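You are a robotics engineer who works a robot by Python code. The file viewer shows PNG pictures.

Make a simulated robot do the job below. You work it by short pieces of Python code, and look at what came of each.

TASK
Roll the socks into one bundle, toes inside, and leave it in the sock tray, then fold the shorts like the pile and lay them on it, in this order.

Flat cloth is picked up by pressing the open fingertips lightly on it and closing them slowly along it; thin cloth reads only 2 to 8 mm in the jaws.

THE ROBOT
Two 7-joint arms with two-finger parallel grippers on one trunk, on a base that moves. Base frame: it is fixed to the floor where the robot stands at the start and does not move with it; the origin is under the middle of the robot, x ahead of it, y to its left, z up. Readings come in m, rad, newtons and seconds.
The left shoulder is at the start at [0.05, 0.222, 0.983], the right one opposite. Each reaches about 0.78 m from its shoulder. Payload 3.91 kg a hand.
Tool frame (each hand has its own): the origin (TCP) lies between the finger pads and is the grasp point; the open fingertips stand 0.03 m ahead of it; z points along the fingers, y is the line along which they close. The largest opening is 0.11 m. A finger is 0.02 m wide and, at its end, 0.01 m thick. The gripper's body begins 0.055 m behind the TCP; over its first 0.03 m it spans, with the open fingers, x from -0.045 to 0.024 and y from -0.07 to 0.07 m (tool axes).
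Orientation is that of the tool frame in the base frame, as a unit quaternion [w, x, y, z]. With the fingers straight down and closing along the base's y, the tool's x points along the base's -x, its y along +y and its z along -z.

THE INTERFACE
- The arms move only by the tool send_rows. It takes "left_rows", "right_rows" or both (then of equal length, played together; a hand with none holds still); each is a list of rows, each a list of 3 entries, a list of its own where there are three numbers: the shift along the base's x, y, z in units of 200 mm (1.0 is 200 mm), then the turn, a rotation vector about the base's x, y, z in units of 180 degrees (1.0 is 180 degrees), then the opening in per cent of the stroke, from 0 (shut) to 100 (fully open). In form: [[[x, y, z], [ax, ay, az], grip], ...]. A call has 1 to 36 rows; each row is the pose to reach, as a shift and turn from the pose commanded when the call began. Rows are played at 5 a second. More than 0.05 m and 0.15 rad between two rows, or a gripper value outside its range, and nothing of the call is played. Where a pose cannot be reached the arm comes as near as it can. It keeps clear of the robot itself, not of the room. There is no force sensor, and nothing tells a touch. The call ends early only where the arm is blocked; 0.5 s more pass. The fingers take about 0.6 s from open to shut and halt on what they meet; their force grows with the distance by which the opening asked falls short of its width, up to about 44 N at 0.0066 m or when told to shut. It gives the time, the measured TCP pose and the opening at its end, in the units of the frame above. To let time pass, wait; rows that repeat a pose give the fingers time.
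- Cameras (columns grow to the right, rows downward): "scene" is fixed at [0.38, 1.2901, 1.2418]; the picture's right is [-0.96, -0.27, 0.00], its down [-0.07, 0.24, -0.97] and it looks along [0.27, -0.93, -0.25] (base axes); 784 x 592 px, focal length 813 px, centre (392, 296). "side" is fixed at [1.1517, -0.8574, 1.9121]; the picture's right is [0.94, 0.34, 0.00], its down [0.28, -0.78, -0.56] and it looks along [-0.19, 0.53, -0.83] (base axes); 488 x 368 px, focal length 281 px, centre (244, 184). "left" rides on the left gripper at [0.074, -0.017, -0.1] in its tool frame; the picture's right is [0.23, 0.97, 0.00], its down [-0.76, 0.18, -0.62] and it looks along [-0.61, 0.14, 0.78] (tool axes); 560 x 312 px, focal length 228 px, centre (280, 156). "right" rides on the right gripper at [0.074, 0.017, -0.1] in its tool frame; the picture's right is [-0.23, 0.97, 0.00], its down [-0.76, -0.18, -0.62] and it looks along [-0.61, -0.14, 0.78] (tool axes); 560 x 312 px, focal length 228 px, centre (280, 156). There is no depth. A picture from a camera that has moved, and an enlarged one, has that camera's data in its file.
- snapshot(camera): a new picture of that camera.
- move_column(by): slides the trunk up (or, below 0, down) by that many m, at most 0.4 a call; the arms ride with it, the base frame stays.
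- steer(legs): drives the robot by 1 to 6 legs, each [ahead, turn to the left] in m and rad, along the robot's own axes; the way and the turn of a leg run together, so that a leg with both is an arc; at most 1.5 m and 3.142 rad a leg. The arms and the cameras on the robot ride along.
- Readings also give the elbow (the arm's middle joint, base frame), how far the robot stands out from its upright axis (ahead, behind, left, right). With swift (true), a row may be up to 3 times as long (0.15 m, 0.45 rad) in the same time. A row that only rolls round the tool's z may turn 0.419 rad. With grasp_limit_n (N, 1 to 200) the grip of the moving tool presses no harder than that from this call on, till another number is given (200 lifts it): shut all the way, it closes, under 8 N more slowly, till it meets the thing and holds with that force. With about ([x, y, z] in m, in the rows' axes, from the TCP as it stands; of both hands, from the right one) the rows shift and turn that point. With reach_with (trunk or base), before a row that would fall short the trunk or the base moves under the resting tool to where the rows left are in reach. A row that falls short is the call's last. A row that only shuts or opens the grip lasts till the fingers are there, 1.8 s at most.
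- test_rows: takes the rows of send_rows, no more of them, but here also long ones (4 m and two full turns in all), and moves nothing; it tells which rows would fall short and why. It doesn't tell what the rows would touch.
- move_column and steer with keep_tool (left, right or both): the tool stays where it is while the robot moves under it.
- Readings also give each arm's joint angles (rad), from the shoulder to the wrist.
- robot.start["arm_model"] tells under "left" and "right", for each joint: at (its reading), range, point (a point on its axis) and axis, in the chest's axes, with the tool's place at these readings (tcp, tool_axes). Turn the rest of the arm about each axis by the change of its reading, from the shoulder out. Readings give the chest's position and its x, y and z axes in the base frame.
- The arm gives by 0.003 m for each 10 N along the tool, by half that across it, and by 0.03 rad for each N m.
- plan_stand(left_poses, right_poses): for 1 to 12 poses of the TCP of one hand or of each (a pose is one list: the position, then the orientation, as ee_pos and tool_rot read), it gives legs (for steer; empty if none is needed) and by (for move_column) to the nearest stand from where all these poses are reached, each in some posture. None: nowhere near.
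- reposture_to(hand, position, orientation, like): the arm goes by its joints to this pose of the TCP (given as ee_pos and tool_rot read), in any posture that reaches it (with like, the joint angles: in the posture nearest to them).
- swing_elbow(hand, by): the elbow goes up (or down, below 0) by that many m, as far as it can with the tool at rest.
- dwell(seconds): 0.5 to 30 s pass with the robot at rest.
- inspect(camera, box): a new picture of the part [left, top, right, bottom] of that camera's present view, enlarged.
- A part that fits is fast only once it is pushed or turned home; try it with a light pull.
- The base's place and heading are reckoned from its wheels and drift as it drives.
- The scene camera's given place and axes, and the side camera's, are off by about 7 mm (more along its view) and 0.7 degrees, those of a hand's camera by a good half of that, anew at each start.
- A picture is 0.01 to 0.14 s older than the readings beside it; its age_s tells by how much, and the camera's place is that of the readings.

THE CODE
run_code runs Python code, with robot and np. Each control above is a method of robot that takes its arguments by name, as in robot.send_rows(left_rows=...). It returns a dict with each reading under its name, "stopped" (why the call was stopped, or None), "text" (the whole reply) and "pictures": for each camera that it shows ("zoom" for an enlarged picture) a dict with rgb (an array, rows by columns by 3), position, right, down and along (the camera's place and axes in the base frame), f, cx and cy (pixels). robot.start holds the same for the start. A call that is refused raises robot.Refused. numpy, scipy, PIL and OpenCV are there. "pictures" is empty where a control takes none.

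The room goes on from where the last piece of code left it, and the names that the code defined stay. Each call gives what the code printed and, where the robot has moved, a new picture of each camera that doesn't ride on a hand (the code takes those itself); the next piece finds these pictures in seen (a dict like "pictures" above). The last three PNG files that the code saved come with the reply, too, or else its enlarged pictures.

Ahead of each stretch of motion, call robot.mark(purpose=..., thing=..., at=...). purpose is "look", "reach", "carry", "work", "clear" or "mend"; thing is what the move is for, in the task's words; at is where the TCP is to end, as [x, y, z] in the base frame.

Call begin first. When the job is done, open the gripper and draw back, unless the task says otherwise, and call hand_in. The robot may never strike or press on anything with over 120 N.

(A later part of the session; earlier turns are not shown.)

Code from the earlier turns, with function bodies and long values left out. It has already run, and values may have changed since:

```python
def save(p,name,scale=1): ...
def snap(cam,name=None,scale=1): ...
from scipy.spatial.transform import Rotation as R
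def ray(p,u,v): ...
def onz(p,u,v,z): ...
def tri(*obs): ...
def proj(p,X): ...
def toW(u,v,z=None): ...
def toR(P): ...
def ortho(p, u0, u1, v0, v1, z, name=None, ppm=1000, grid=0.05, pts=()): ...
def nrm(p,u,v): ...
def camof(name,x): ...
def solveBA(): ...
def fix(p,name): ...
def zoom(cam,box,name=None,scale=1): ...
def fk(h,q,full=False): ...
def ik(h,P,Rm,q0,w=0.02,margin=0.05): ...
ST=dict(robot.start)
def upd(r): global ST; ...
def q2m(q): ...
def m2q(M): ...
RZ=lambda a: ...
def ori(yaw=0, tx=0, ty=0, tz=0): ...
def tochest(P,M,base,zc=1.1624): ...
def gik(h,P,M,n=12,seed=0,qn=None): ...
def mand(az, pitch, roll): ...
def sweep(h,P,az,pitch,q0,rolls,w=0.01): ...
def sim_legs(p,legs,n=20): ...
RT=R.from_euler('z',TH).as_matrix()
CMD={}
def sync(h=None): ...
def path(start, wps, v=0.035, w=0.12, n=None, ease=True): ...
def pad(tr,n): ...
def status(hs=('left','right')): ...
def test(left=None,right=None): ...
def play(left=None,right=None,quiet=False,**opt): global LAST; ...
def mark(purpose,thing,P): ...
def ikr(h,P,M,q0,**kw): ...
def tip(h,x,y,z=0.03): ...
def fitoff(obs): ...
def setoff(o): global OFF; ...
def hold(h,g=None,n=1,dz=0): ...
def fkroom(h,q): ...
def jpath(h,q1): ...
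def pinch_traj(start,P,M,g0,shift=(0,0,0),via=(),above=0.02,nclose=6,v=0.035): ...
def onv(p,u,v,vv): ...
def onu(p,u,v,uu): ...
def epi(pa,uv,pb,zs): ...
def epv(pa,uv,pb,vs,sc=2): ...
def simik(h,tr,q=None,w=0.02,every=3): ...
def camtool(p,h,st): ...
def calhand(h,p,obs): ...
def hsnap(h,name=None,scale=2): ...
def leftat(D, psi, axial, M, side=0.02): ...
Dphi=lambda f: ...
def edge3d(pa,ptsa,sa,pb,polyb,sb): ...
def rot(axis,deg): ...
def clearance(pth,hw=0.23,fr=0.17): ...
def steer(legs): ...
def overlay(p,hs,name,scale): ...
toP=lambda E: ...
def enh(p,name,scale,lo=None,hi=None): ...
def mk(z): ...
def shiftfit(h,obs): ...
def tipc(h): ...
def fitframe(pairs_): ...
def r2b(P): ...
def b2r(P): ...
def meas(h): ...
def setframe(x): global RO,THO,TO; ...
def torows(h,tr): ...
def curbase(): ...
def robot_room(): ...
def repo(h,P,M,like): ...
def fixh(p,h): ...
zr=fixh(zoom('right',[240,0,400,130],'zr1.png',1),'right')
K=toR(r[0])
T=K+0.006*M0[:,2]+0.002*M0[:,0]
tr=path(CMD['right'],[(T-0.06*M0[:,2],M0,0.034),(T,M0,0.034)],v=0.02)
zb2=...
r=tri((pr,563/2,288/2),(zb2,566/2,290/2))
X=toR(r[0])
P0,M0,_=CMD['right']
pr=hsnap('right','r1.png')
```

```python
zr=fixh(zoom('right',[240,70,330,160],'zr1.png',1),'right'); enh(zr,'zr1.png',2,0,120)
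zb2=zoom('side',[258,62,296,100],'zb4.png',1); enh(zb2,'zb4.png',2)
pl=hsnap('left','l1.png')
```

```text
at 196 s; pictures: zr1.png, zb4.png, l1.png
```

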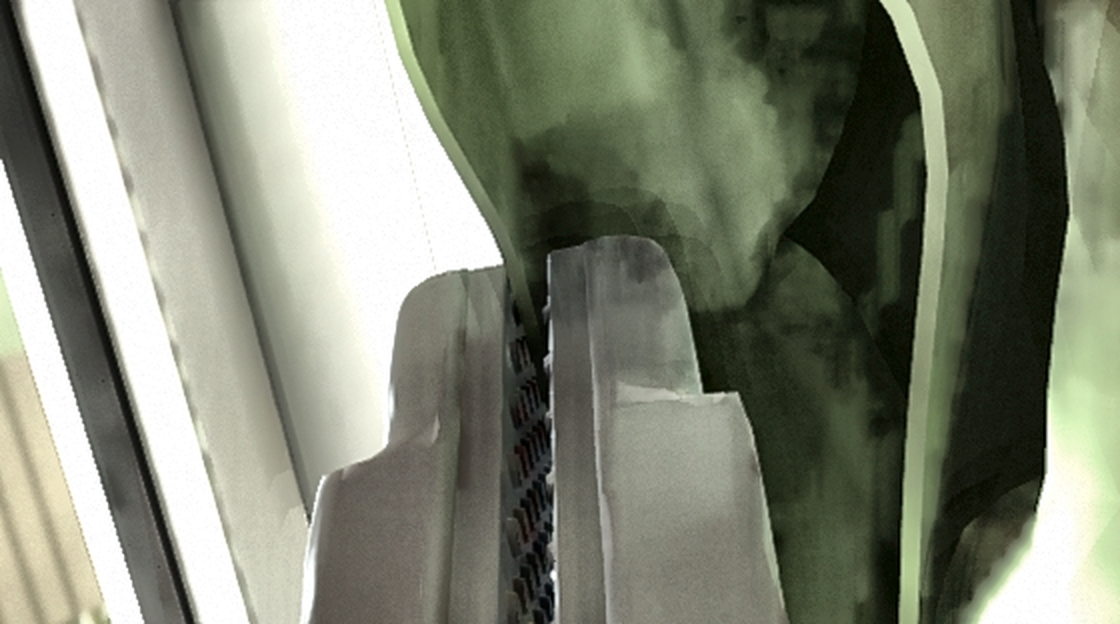

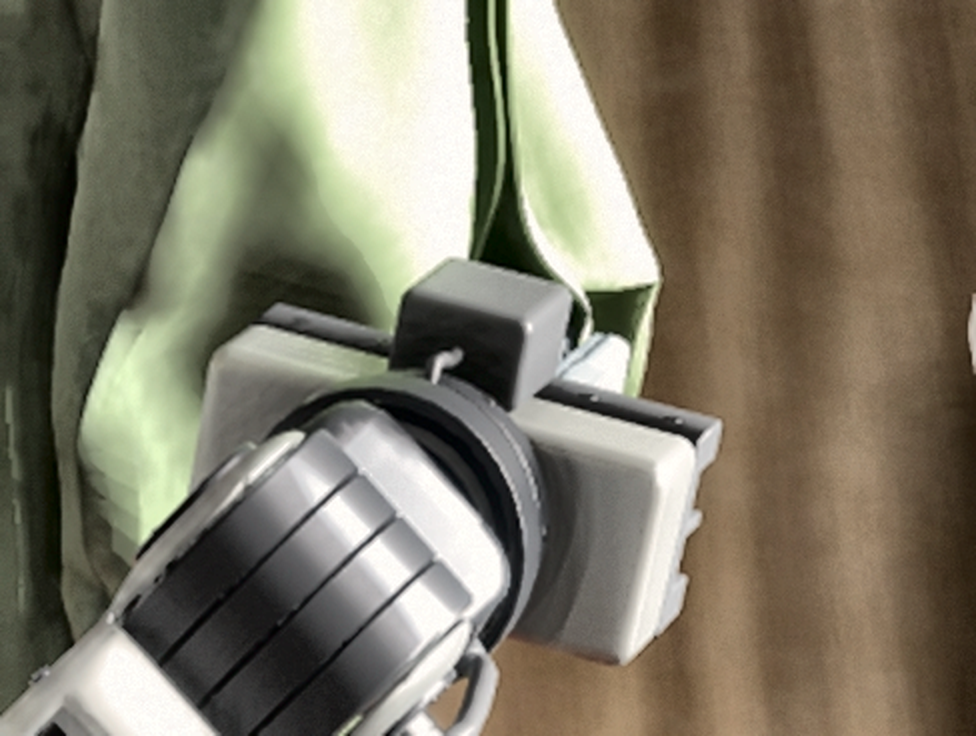

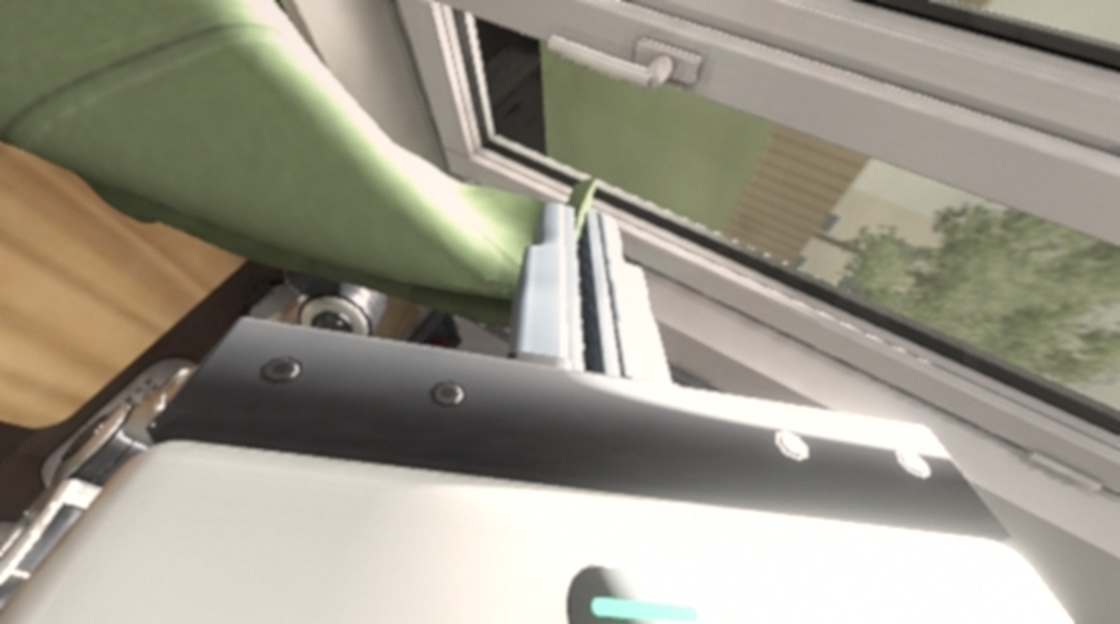

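```python
M1=mand(86,20,-180)
T=K+0.008*M1[:,2]+np.array([0.004,0,0.001])
print(T)
mark('mend','shorts (deeper grip on the side seam)',T)
tr=path(CMD['right'],[(None,None,0.012),(T,M1,0.028)],v=0.02,w=0.09)
r=test(right=tr); print(len(tr),r['text'][:300])
print(ikr('right',T,M1,ST['right']['q'] if isinstance(ST.get('right'),dict) else np.array([0.86,0.42,-0.44,1.56,1.42,-1.12,-0.59])))
print([j['range'] for j in robot.start['arm_model']['right']['joints']] if 'joints' in robot.start['arm_model']['right'] else robot.start['arm_model']['right'].keys())
```

```text
[ 0.9551989  -0.06225744  1.08276384]
every row is in reach
6 every row is in reach
(array([ 1.00815874,  0.31245871, -0.40597695,  1.18909612,  1.67047314,
       -1.43621233, -0.98118127]), np.float64(1.9076482659996905e-05), np.float64(0.00013957889080281398))
dict_keys(['at', 'range', 'point', 'axis', 'slides', 'tcp', 'tool_axes'])
at 196 s; pictures: scene, side
```

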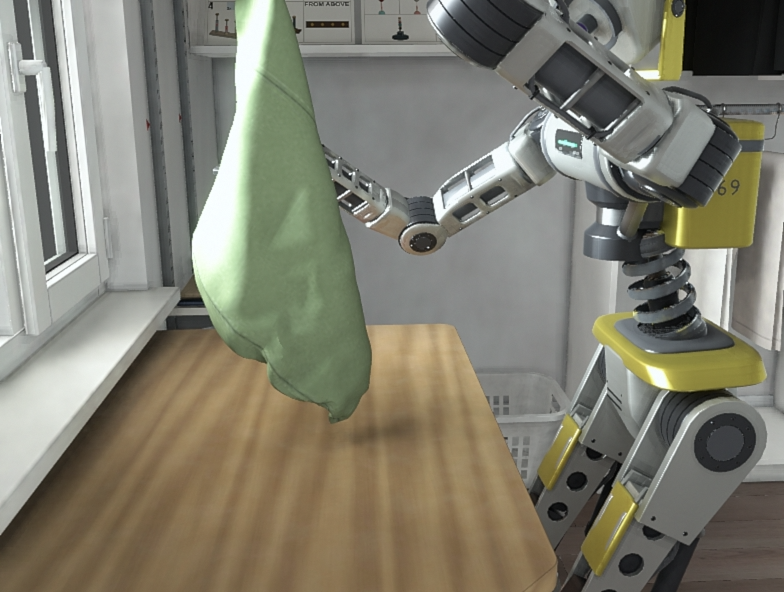

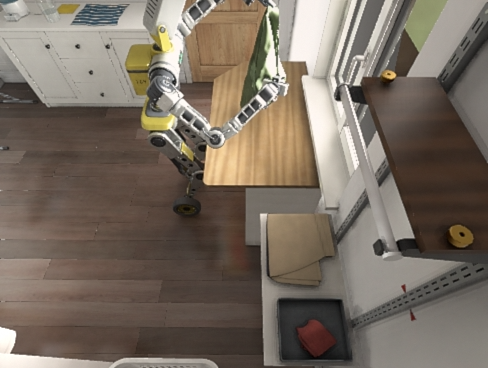

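```python
print(robot.start['arm_model']['right']['range'])
tr=path(CMD['right'],[(T,M1,0.0)],v=0.02,w=0.1)
tr=tr[:-1]+[(tr[-1][0],M1,0.014),(T,M1,0.028)]
play(right=tr)
pr=hsnap('right','r1.png'); zb2=zoom('side',[258,62,296,100],'zb4.png',1); enh(zb2,'zb4.png',2)
```

```text
[[-1.15192, 2.96706], [-0.40143, 2.56563], [-2.56563, 2.56563], [0.03491, 2.51327], [-2.86234, 2.86234], [-2.00713, 2.00713], [-3.00197, 3.00197]]
right P [ 0.9555 -0.063   1.0833] err [ 0.3 -0.8  0.6] ang 0.3 grip 0.0284 q [ 1.02  0.33 -0.44  1.19  1.7  -1.42 -0.99]
t 197.7 chest [ 0.38  -0.008  1.163]
at 198 s; pictures: scene, side, r1.png, zb4.png
```

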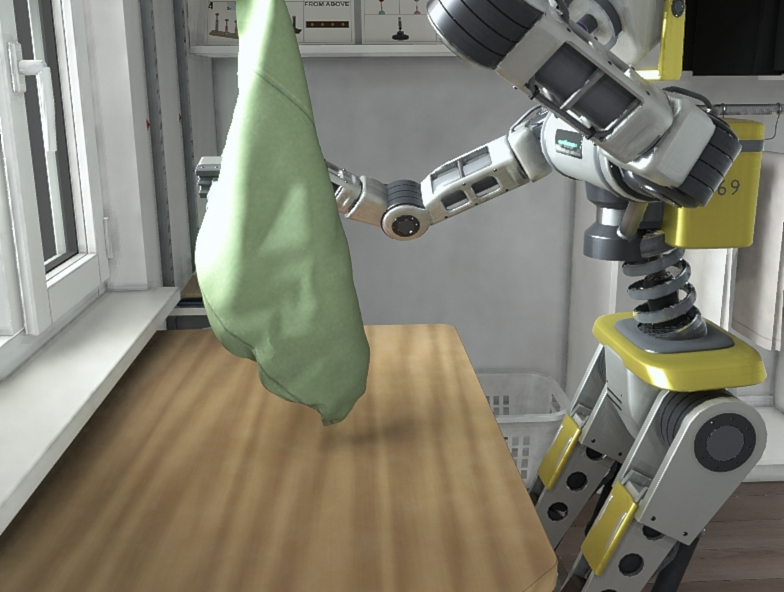

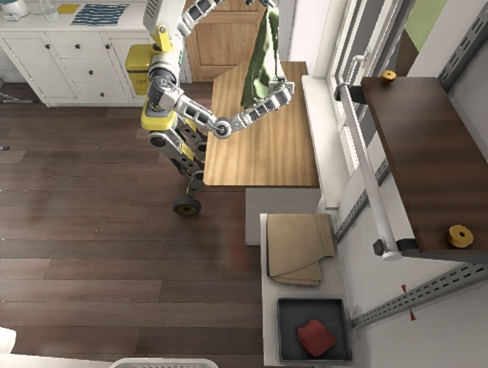

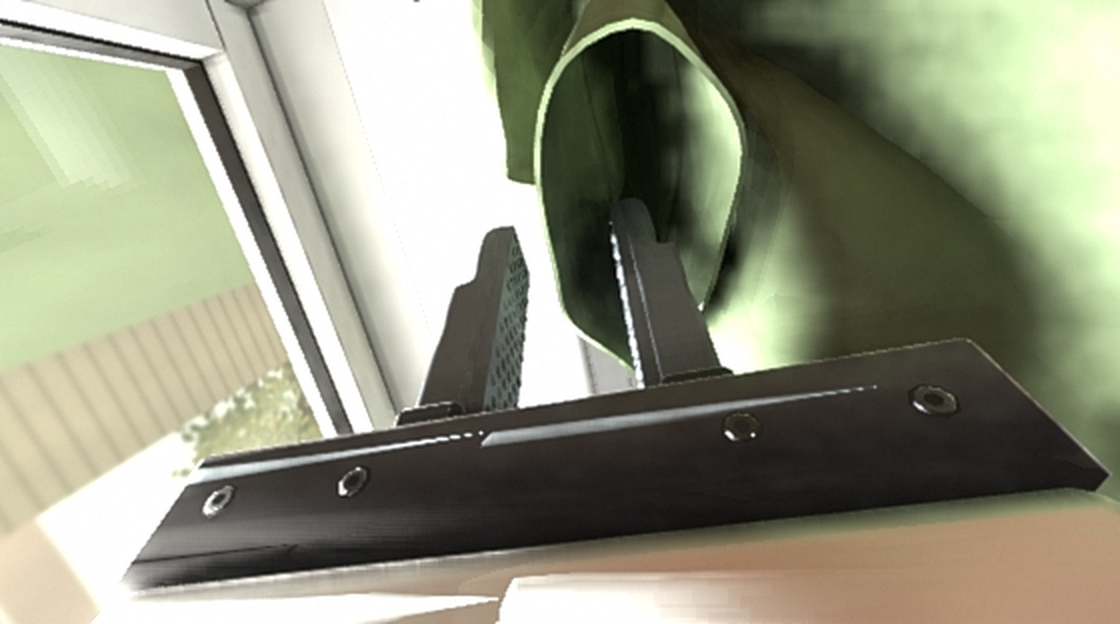

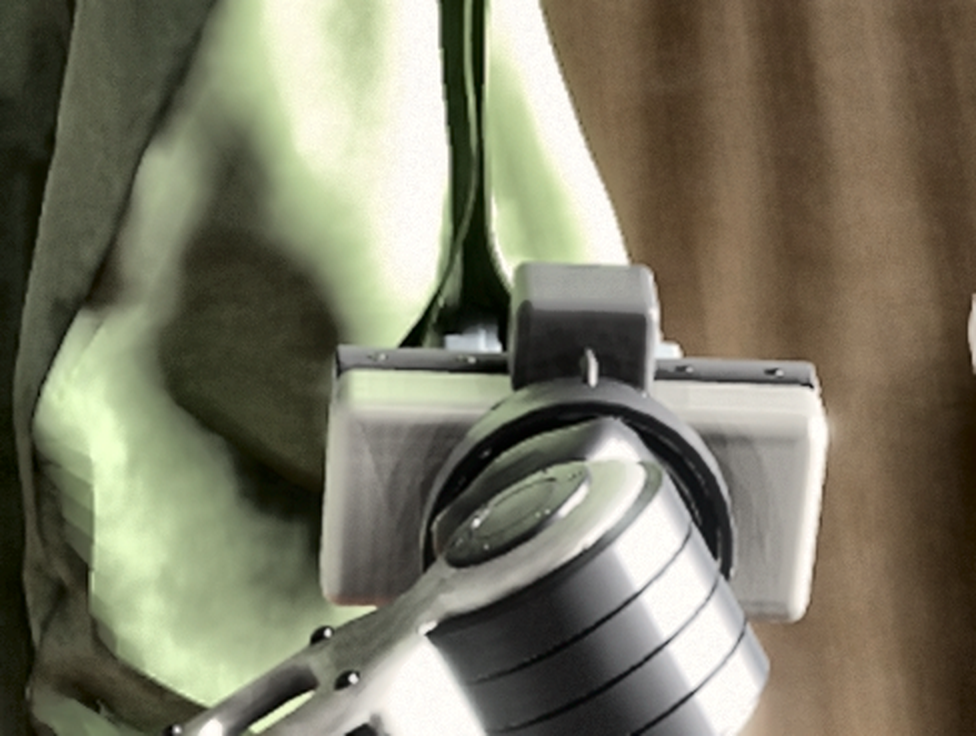

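```python
pr=hsnap('right','r1.png')
P0,M0,_=CMD['right']
for z in (1.082,1.0845,1.087):
    X=toR(onz(pr,566/2,314/2,z)); print(X.round(4),(M0.T@(X-P0)).round(4))
```

```text
[ 0.9531 -0.0757  1.082 ] [ 0.0053  0.0011 -0.0124]
[ 0.9547 -0.0682  1.0845] [ 0.0004  0.0001 -0.0062]
[ 0.9563 -0.0608  1.087 ] [-0.0045 -0.001  -0.    ]
at 202 s; pictures: r1.png
```

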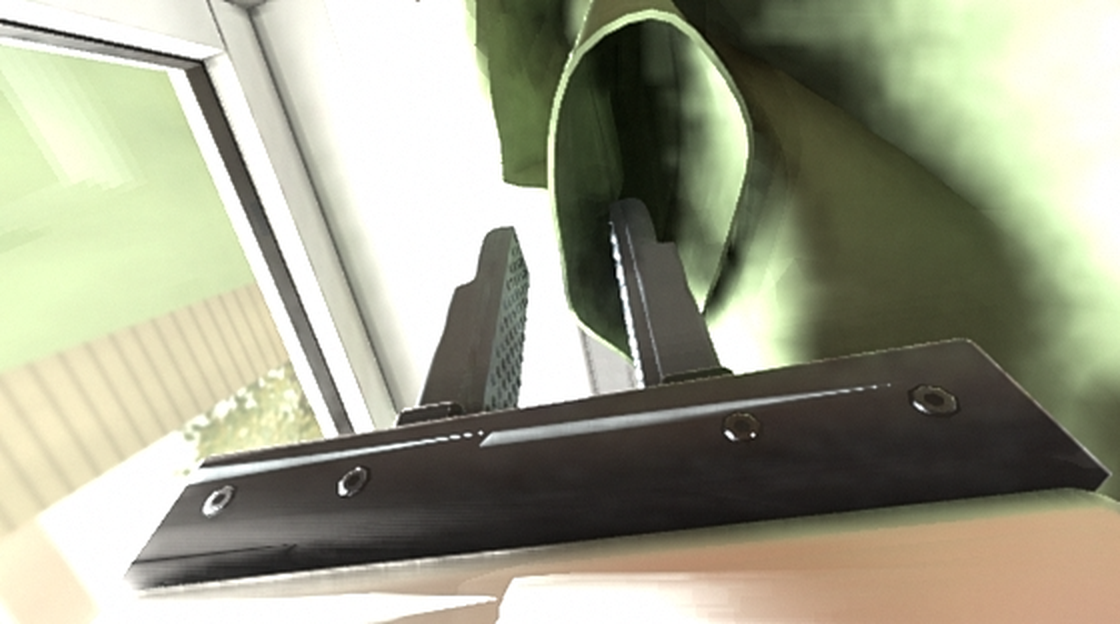

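```python
import time
P0,M0,_=CMD['right']
mark('reach','shorts (side seam at the waist)',P0)
play(right=[(P0,M0,g) for g in (0.012,0.0)])
zr=fixh(zoom('right',[220,60,380,220],'zr1.png',1),'right'); enh(zr,'zr1.png',2,0,160)
print(ST.keys())
```

```text
right P [ 0.9559 -0.062   1.0831] err [0.7 0.2 0.4] ang 0.2 grip 0.0019 q [ 1.02  0.33 -0.44  1.18  1.7  -1.42 -0.99]
t 207.5 chest [ 0.38  -0.008  1.163]
dict_keys(['stopped', 'text', 'clock', 'left_ee_pos', 'left_tool_rot', 'left_gripper_width', 'left_joint angles', 'left_elbow', 'right_ee_pos', 'right_tool_rot', 'right_gripper_width', 'right_joint angles', 'right_elbow', 'trunk travel left (down, up)', 'robot x, y, heading', 'stands out', 'chest position', 'chest axes', 'pictures', 'arm_model', "left joints allow a turn about the tool's z of", "right joints allow a turn about the tool's z of"])
at 208 s; pictures: scene, side, zr1.png
```

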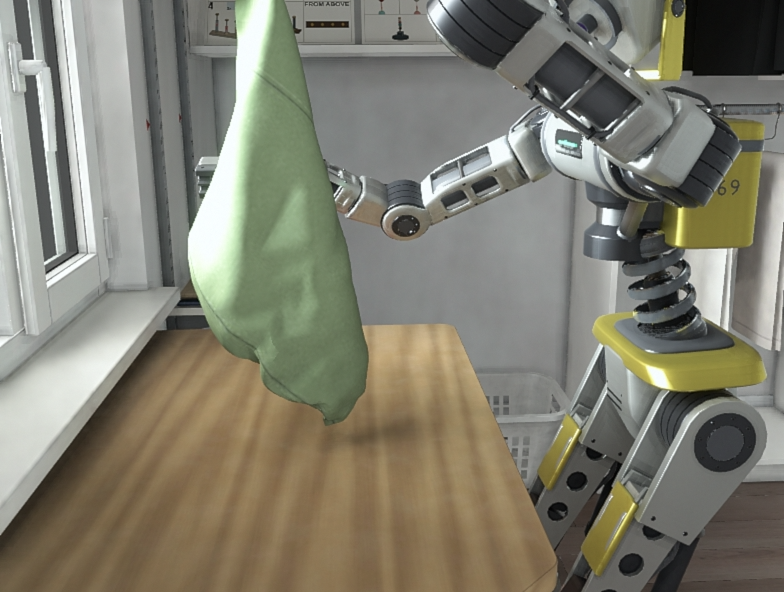

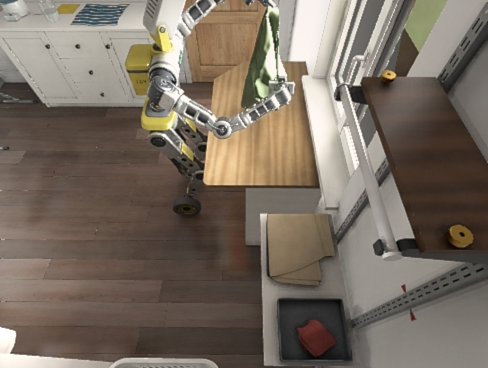

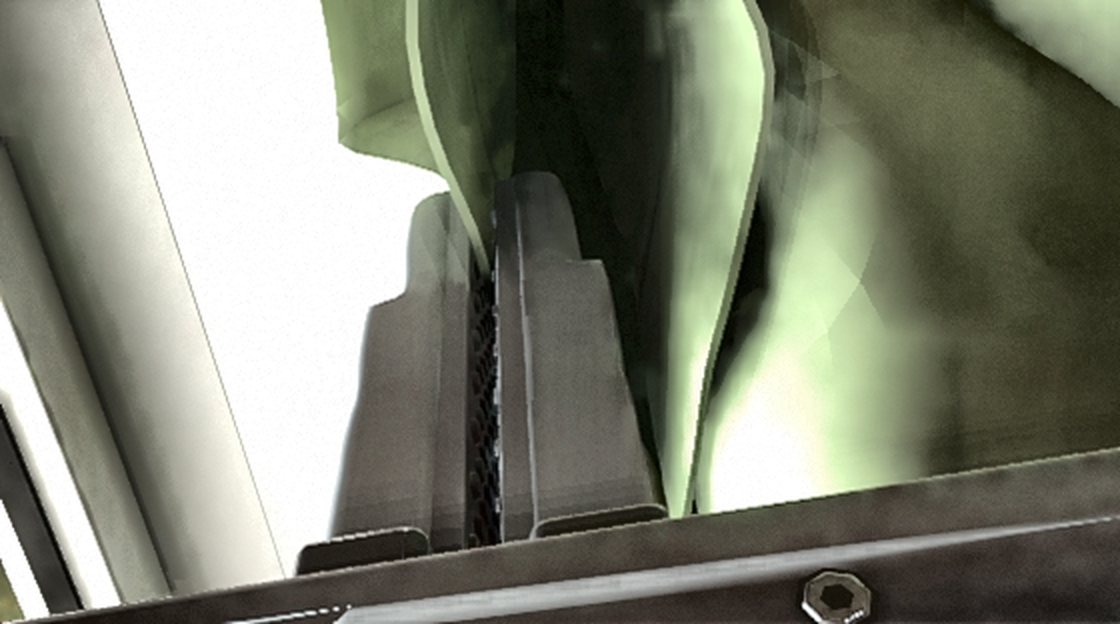

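```python
Pm,Mm=meas('right')[:2]
for zt in (0.03,0.02,0.01,0,-0.01):
    print(zt,[np.round(np.array(proj(zr,RT@(Pm+Mm@np.array([xt,0,zt]))))*2) for xt in (0.01,0,-0.01)])
qR=np.array(ST['right_joint angles']); qL=np.array(ST['left_joint angles'])
print(CMD['left'][1].round(2)); print(ST['stands out'],ST['trunk travel left (down, up)'])
# right hand: roll so that inside finger (+y) is underneath
for az in (20,40,60):
  for pitch in (0,20):
    for roll in (-90,90):
        M=mand(az,pitch,roll)
        if M[2,1]>0: continue
        q,e,ea=ikr('right',np.array([0.88,0.0,1.45]),M,qR)
        print(az,pitch,roll,M[:,1].round(2),q.round(2),round(e,3),round(ea,3))
```

```text
0.03 [array([469., 180.]), array([484., 235.]), array([497., 286.])]
0.02 [array([469., 211.]), array([484., 268.]), array([498., 320.])]
0.01 [array([468., 246.]), array([484., 305.]), array([499., 358.])]
0 [array([467., 285.]), array([484., 346.]), array([500., 401.])]
-0.01 [array([466., 331.]), array([484., 393.]), array([501., 449.])]
[[ 0.47  0.44  0.76]
 [ 0.88 -0.23 -0.41]
 [-0.    0.87 -0.5 ]]
[0.626, 0.293, 0.388, 0.376] [-0.405, 0.078]
20 0 90 [ 0. -0. -1.] [ 1.79  0.19 -0.77  1.66  0.52 -1.46 -0.79] 0.0 0.0
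20 20 90 [-0.32 -0.12 -0.94] [ 2.    0.15 -0.82  1.38  0.87 -1.63 -0.87] 0.0 0.0
40 0 90 [ 0. -0. -1.] [ 1.67  0.24 -0.6   1.65  0.83 -1.23 -1.07] 0.0 0.0
40 20 90 [-0.26 -0.22 -0.94] [ 1.9   0.21 -0.68  1.36  1.11 -1.48 -1.16] 0.0 0.0
60 0 90 [ 0. -0. -1.] [ 1.61  0.24 -0.48  1.5   1.27 -1.11 -1.46] 0.0 0.0
60 20 90 [-0.17 -0.3  -0.94] [ 1.85  0.2  -0.56  1.21  1.39 -1.43 -1.53] 0.0 0.0
at 208 s; pictures: none, as the robot has not moved
```

```python
MR1=mand(40,30,-190); MR2=mand(5,8,90)
ML0=CMD['left'][1]; ML2=mand(-22,22,-90)
print(ML2.round(2))
N=22
trR=path(CMD['right'],[(np.array([0.94,-0.13,1.20]),mand(68,26,-182),0),(np.array([0.93,-0.135,1.36]),MR1,0),(np.array([0.95,-0.07,1.44]),mand(20,18,130),0),(np.array([0.96,0.03,1.46]),MR2,0)],n=N)
trL=path(CMD['left'],[(np.array([0.875,0.09,1.395]),ML0,0),(np.array([0.87,0.15,1.37]),ML0,0),(np.array([0.865,0.16,1.28]),None,0),(np.array([0.86,0.10,1.20]),ML2,0)],n=N)
print([round(float(np.linalg.norm(a[0]+0.015*a[1][:,2]-b[0]-0.025*b[1][:,2])),3) for a,b in zip(trR,trL)])
print(np.linalg.norm(CMD['right'][0]+0.015*CMD['right'][1][:,2]-CMD['left'][0]-0.025*ML0[:,2]))
print(max((R.from_matrix(b[1])*R.from_matrix(a[1]).inv()).magnitude() for a,b in zip(trR[:-1],trR[1:])))
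simik('right',trR); simik('left',trL)
print(test(left=trL,right=trR)['text'][:400])
```

```text
[[ 0.37  0.35  0.86]
 [ 0.93 -0.14 -0.35]
 [ 0.    0.93 -0.37]]
[0.306, 0.295, 0.286, 0.279, 0.271, 0.263, 0.26, 0.264, 0.27, 0.274, 0.275, 0.276, 0.278, 0.282, 0.285, 0.287, 0.287, 0.286, 0.286, 0.286, 0.288, 0.289]
0.3107154875374817
0.1167600875515764
0 [ 1.02  0.35 -0.43  1.23  1.69 -1.42 -0.94] 0.0 0.0
3 [ 1.12  0.51 -0.39  1.45  1.6  -1.43 -0.59] 0.0 0.0
6 [ 1.4   0.53 -0.46  1.5   1.41 -1.5  -0.23] 0.0 0.0
9 [ 1.7   0.46 -0.58  1.41  1.22 -1.59 -0.08] 0.0 0.0
12 [ 1.85  0.37 -0.71  1.32  1.04 -1.52 -0.26] 0.0 0.0
15 [ 1.94  0.27 -0.86  1.27  0.87 -1.43 -0.4 ] 0.0 0.0
18 [ 2.04  0.13 -1.02  1.16  0.74 -1.39 -0.56] 0.0 0.0
21 [ 2.09  0.01 -1.14  1.06  0.64 -1.35 -0.66] 0.0 0.0
0 [ 2.08  0.39 -1.13  1.47  1.37 -1.4  -0.91] 0.0 0.0
3 [ 2.07  0.51 -1.09  1.52  1.41 -1.42 -0.98] 0.0 0.0
6 [ 2.03  0.65 -1.06  1.58  1.46 -1.42 -1.06] 0.0 0.0
9 [ 1.96  0.77 -1.04  1.68  1.48 -1.39 -1.08] 0.0 0.0
12 [ 1.86  0.87 -1.05  1.85  1.44 -1.31 -1.03] 0.0 0.0
15 [ 1.76  0.95 -1.08  2.    1.34 -1.21 -0.94] 0.0 0.0
18 [ 1.67  0.93 -1.14  2.15  1.08 -1.17 -0.71] 0.0 0.0
21 [ 1.61  0.84 -1.19  2.22  0.85 -1.21 -0.53] 0.0 0.0
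every row is in reach
every row is in reach
at 209 s; pictures: scene, side
```

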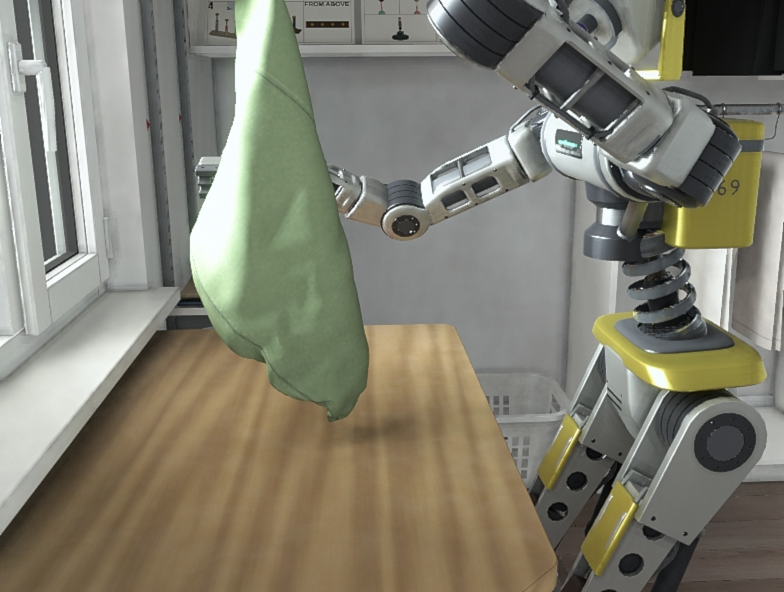

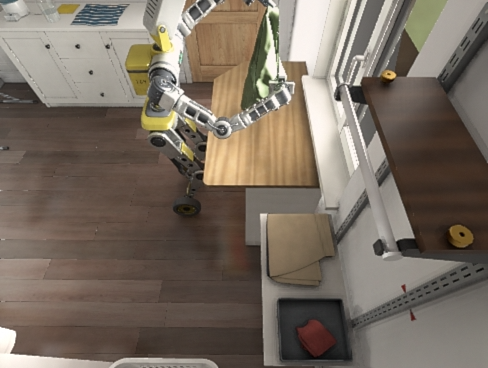

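```python
mark('work','shorts (hang them from the side seam)',trR[-1][0])
play(left=trL,right=trR)
pl=hsnap('left','l1.png'); pr=hsnap('right','r1.png')
zb=zoom('side',[220,0,320,120],'zb3.png',1); enh(zb,'zb3.png',2)
```

```text
left P [0.8598 0.1004 1.2002] err [-0.2  0.4  0.2] ang 0.2 grip 0.0027 q [ 1.64  0.85 -1.22  2.22  0.86 -1.2  -0.52]
right P [0.9597 0.0306 1.4589] err [-0.3  0.6 -1.1] ang 0.1 grip 0.0023 q [ 2.1   0.01 -1.15  1.06  0.65 -1.35 -0.65]
t 214.3 chest [ 0.38  -0.007  1.163]
at 215 s; pictures: scene, side, l1.png, r1.png, zb3.png
```

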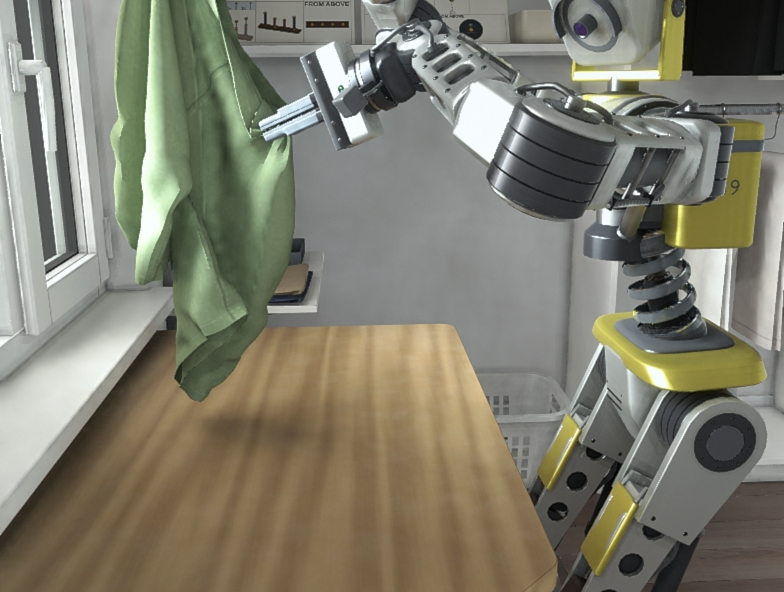

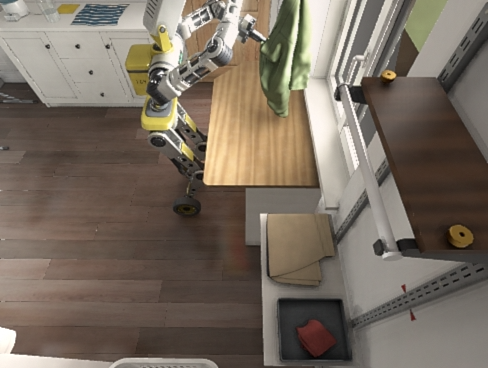

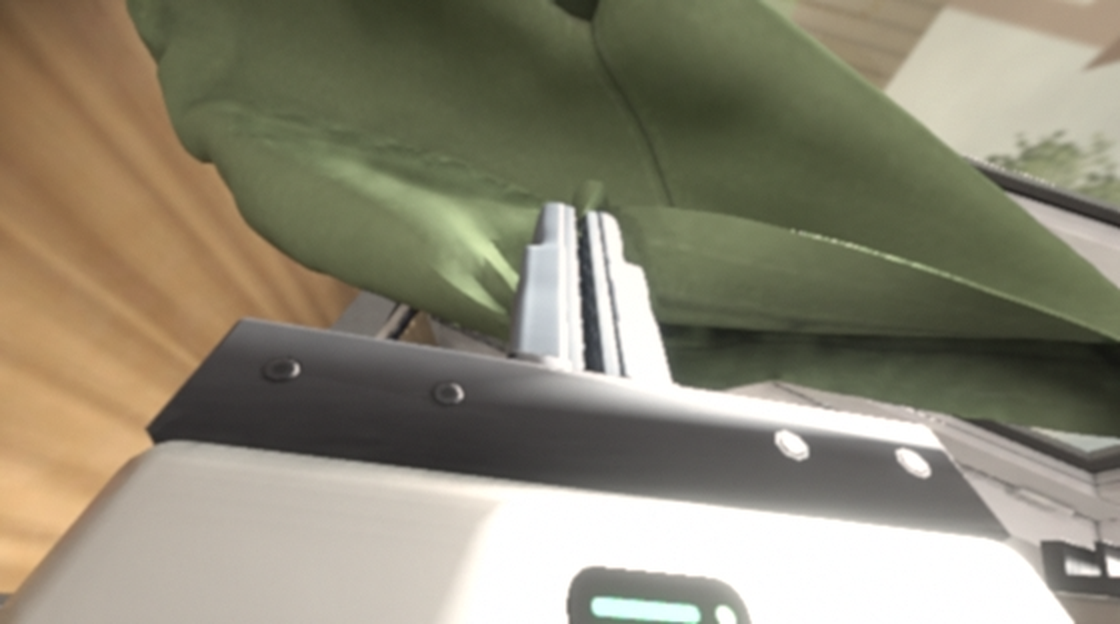

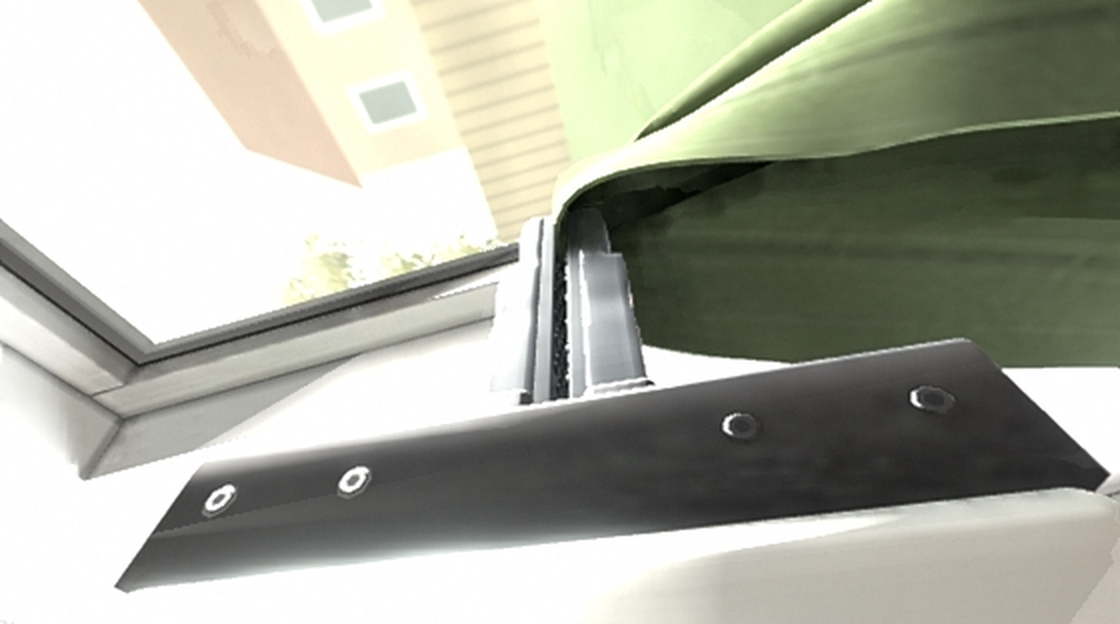

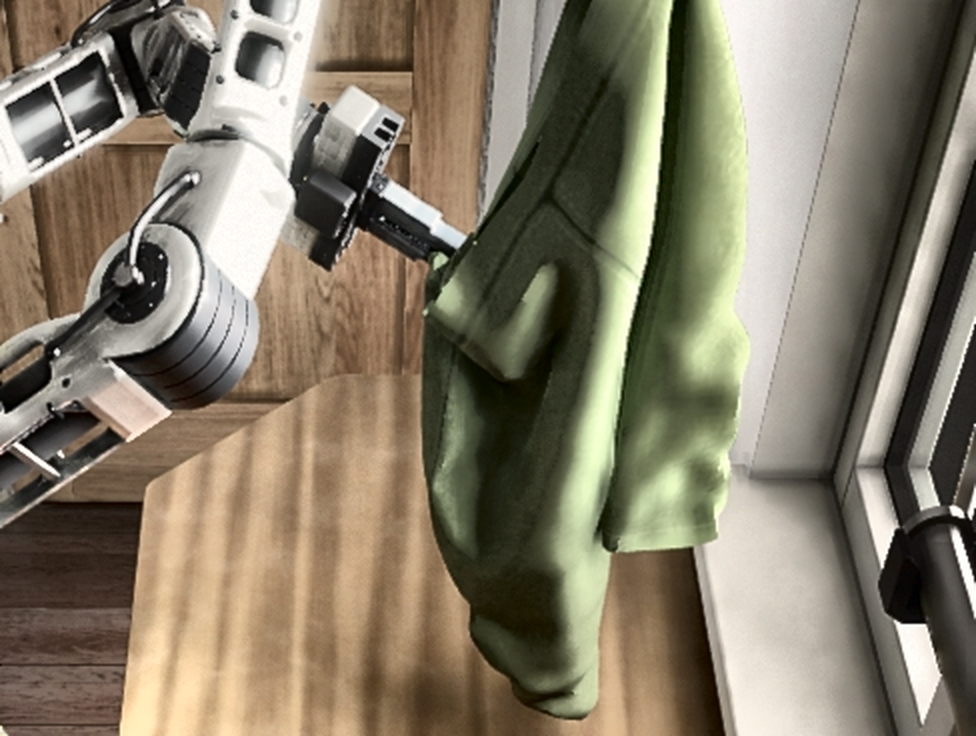

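```python
zr=fixh(zoom('right',[240,70,330,160],'zr1.png',1),'right'); enh(zr,'zr1.png',2,0,255)
Pm,Mm=meas('right')[:2]
for zt in (0.03,0.02,0.01,0,-0.01):
    print(zt,[np.round(np.array(proj(zr,RT@(Pm+Mm@np.array([xt,0,zt]))))*2) for xt in (0.01,0,-0.01)])
zs=zoom('scene',[90,0,390,420],'zs.png',1); enh(zs,'zs.png',1.6)
```

```text
0.03 [array([508., 261.]), array([534., 358.]), array([558., 447.])]
0.02 [array([507., 316.]), array([535., 416.]), array([560., 508.])]
0.01 [array([506., 379.]), array([535., 482.]), array([562., 576.])]
0 [array([505., 449.]), array([536., 556.]), array([564., 652.])]
-0.01 [array([504., 531.]), array([537., 640.]), array([567., 739.])]
at 219 s; pictures: zr1.png, zs.png
```

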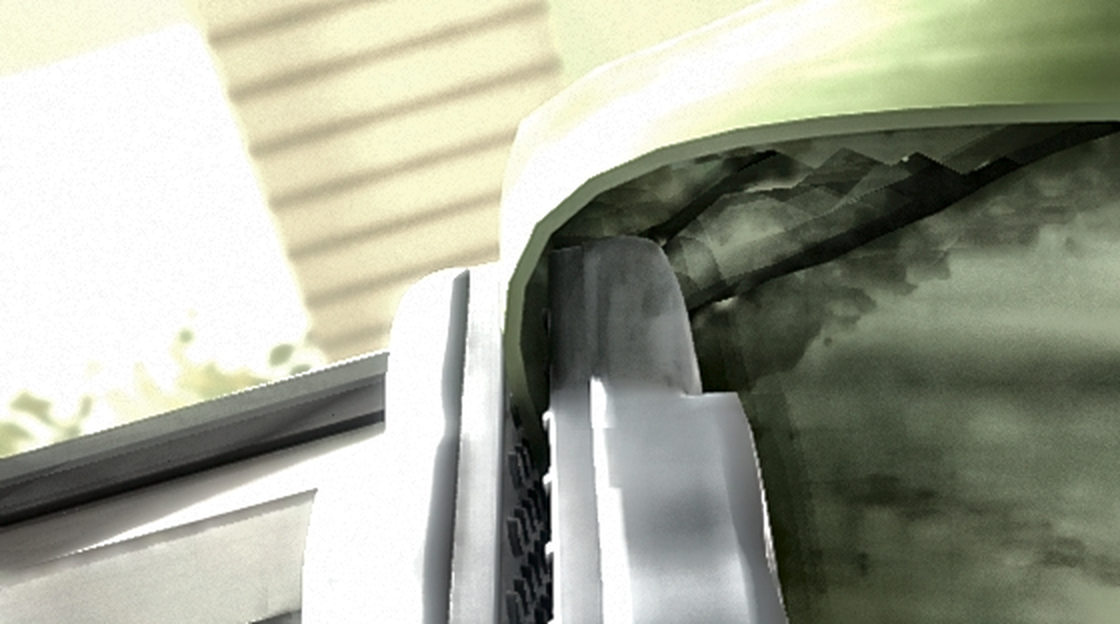

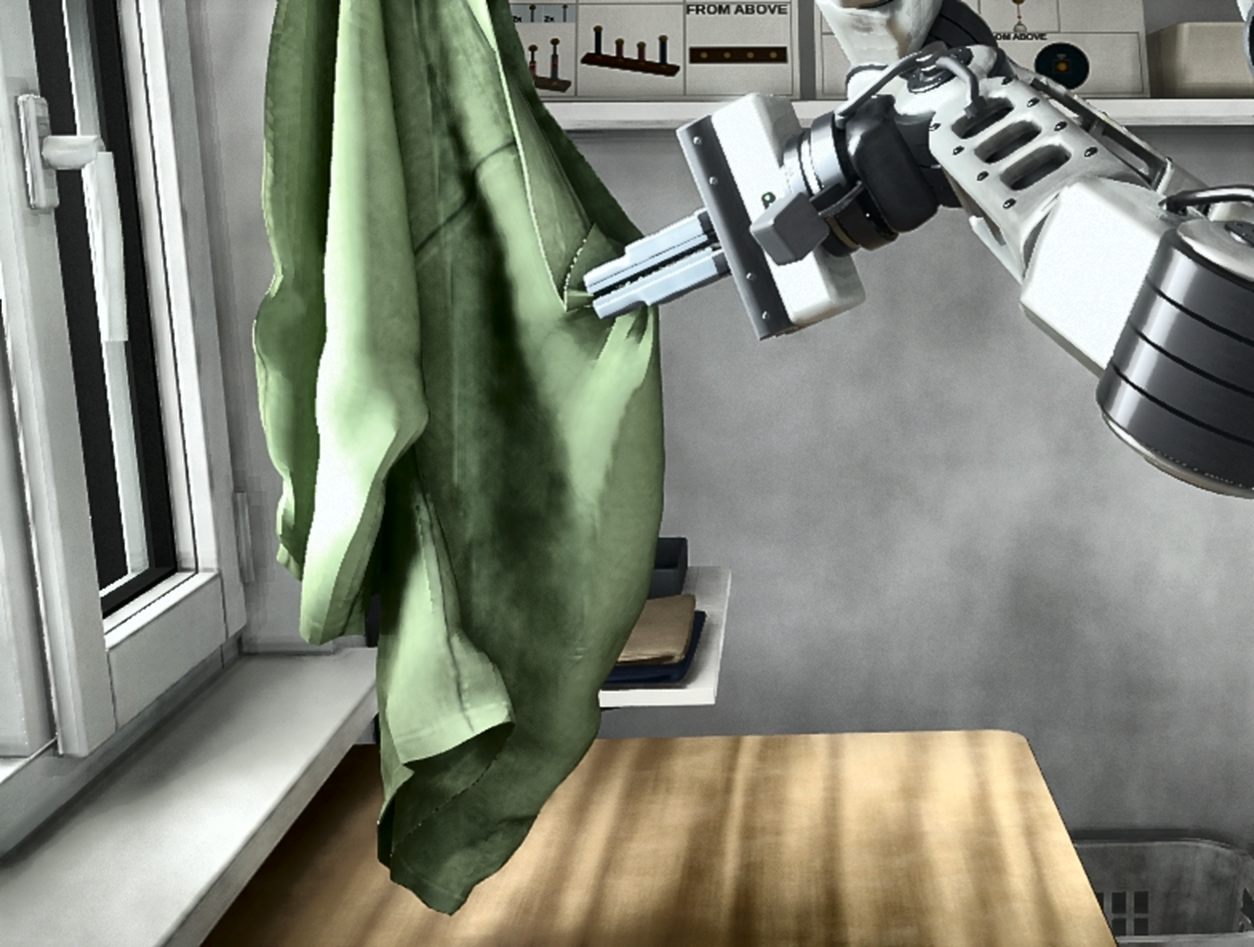

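```python
PL,ML,_=CMD['left']; PR,MR,_=CMD['right']
T=np.array([0.785,0.05,1.13]); M3=mand(-22,18,-90)
trL=[(PL,ML,0.015),(PL-0.004*ML[:,2],ML,0.03)]
trL+=path(trL[-1],[(PL-0.055*ML[:,2]+[0,0,-0.02],ML,0.04),(T,M3,0.045)],n=9)
trR=[CMD['right']]*2+path(CMD['right'],[(np.array([0.96,-0.04,1.46]),mand(0,8,90),0)],n=9)
simik('left',trL)
r=test(left=trL,right=trR); print(r['text'][:300])
if r['text'].count('every row')==2:
    mark('reach','shorts (other side seam at the waist)',T)
    play(left=trL,right=trR)
```

```text
0 [ 1.63  0.85 -1.22  2.22  0.85 -1.19 -0.51] 0.0 0.0
3 [ 1.65  0.94 -1.19  2.33  0.9  -1.22 -0.49] 0.0 0.0
6 [ 1.63  0.96 -1.18  2.46  0.84 -1.27 -0.39] 0.001 0.004
9 [ 1.51  0.71 -1.31  2.46  0.53 -1.43 -0.24] 0.014 0.034
10 [ 1.49  0.68 -1.34  2.46  0.46 -1.45 -0.22] 0.012 0.027
left hand would fall short: row 9, 10 (row 9: joint 4 at its end (1 is at the shoulder); short by 0.017 m and 0.017 rad; the last pose is in reach with the trunk moved by -0.05 m; with reach_with the robot looks for a place from which the rows are in reach)
left hand would fall short: row 9, 10 (row 9: joint 4 at its end (1 is at the shoulder); short by 0.017 m and 0.017 rad; the last pose is in reach with the trunk moved by -0.05 m; with reach_with the robot looks for a place from which the rows are in reach)
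at 224 s; pictures: scene, side
```

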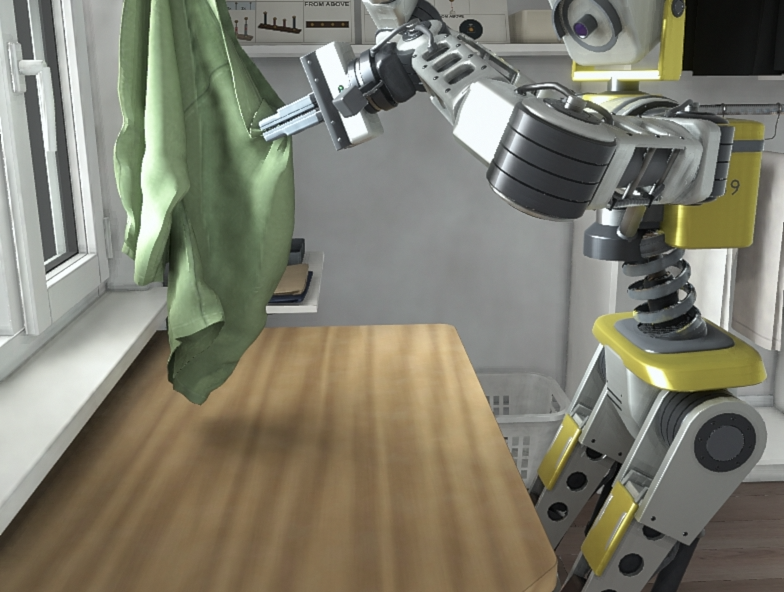

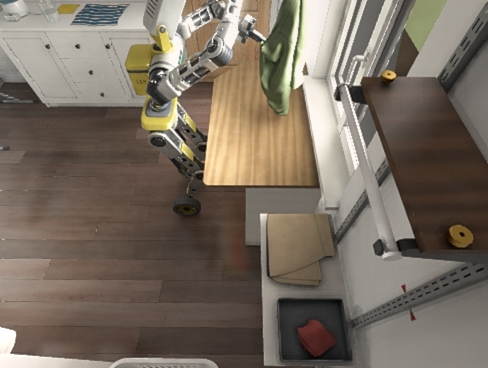

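```python
time.sleep(2)
pl=hsnap('left','l1.png')
zs=zoom('scene',[140,60,380,300],'zs.png',1); enh(zs,'zs.png',1.6)
zb=zoom('side',[235,30,305,100],'zb3.png',1); enh(zb,'zb3.png',2)
```

```text
at 224 s; pictures: l1.png, zs.png, zb3.png
```

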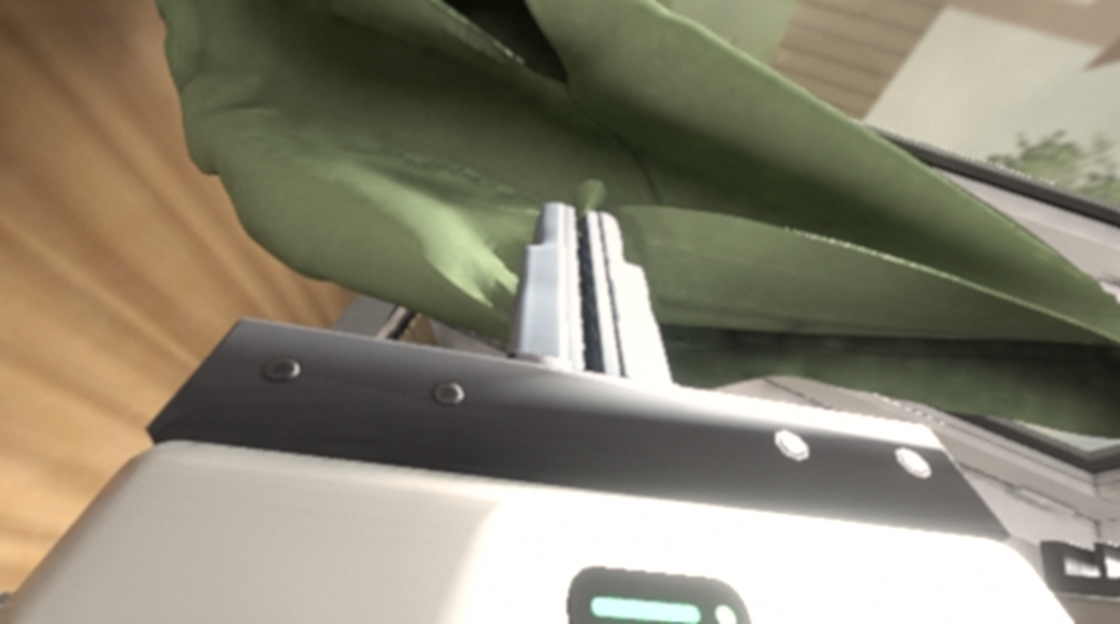

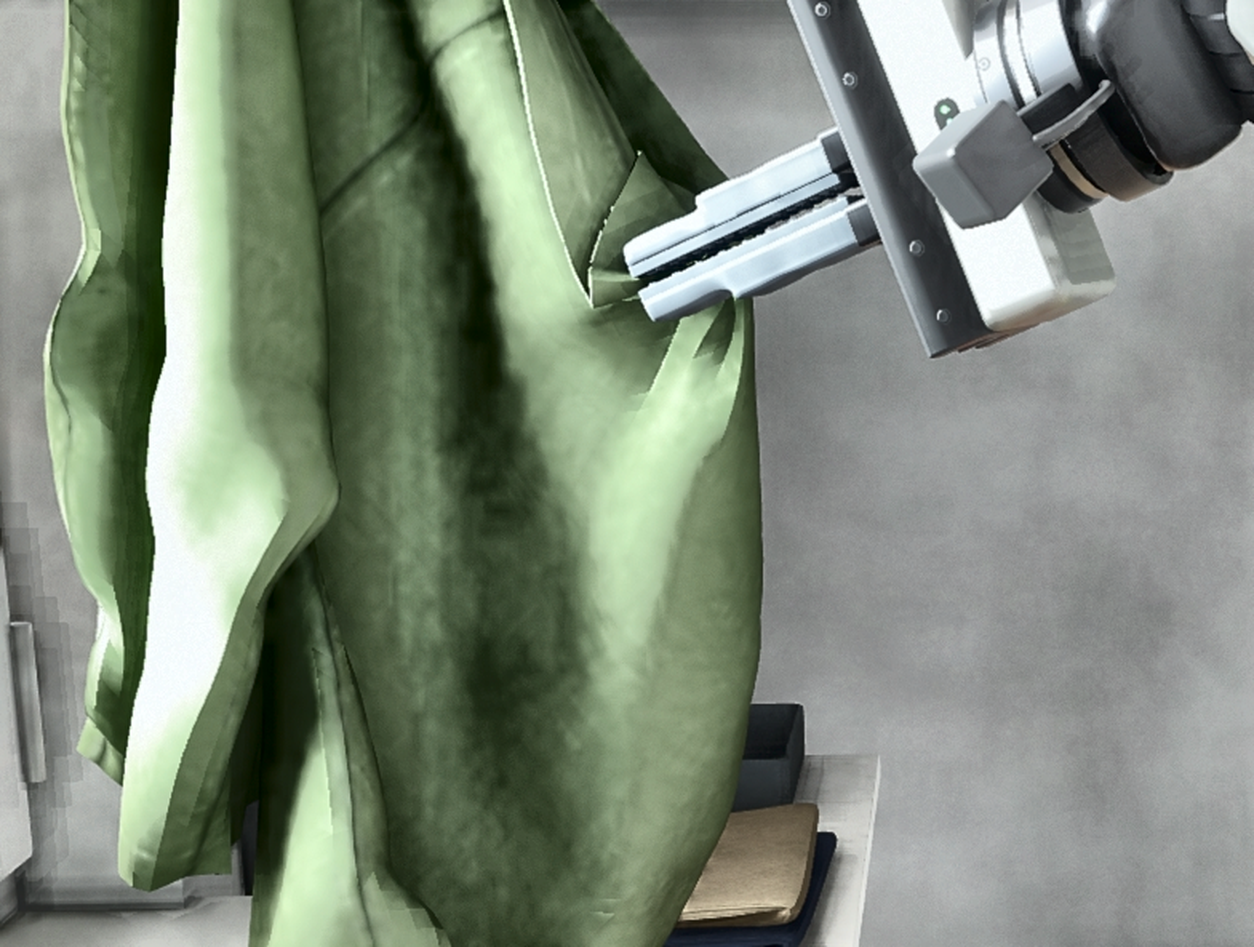

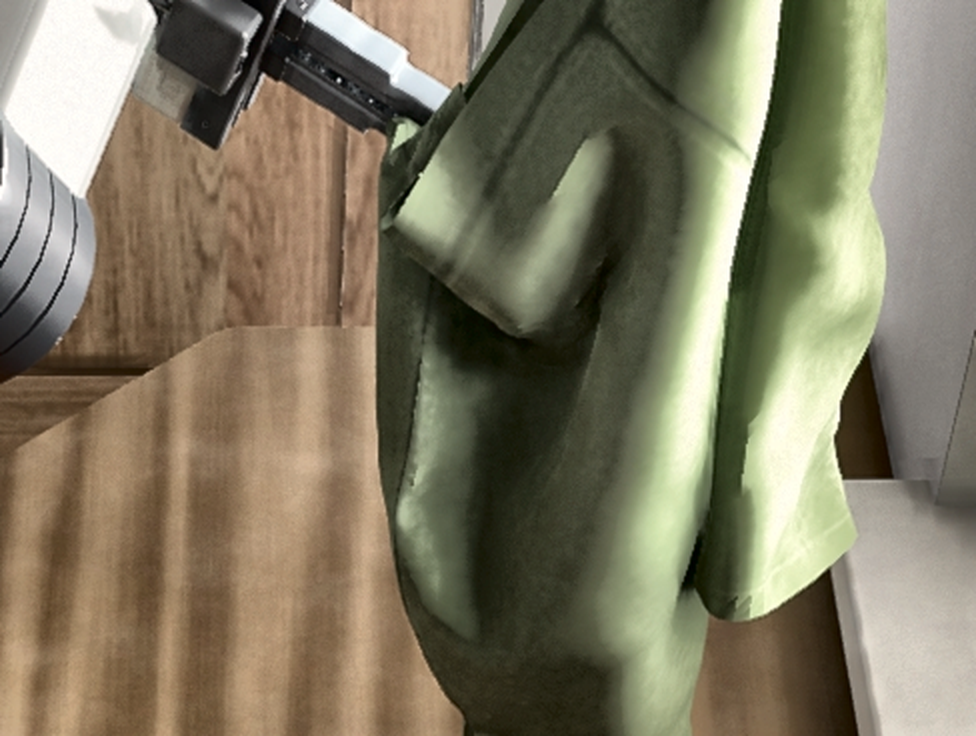

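```python
PL,ML,_=CMD['left']; PR,MR,_=CMD['right']
T=np.array([0.79,-0.01,1.125]); M3=mand(-22,18,-90)
trL=[(PL,ML,0.015),(PL-0.004*ML[:,2],ML,0.03)]
trL+=path(trL[-1],[(np.array([0.812,0.085,1.19]),ML,0.04),(T,M3,0.045)],n=11)
trR=[CMD['right']]*2+path(CMD['right'],[(np.array([0.97,-0.075,1.46]),mand(-3,8,90),0)],n=9)
simik('left',trL)
r=test(left=trL,right=pad(trR,len(trL))); print(r['text'][:300])
if r['text'].count('every row')==2:
    mark('reach','shorts (other side seam at the waist)',T)
    play(left=trL,right=trR)
```

```text
0 [ 1.63  0.85 -1.22  2.22  0.85 -1.19 -0.51] 0.0 0.0
3 [ 1.64  0.86 -1.21  2.32  0.85 -1.26 -0.45] 0.0 0.0
6 [ 1.63  0.79 -1.24  2.42  0.74 -1.37 -0.31] 0.0 0.0
9 [ 1.58  0.62 -1.34  2.44  0.54 -1.48 -0.19] 0.0 0.0
12 [ 1.52  0.45 -1.45  2.38  0.37 -1.56 -0.11] 0.0 0.0
every row is in reach
every row is in reach
at 224 s; pictures: scene, side
```

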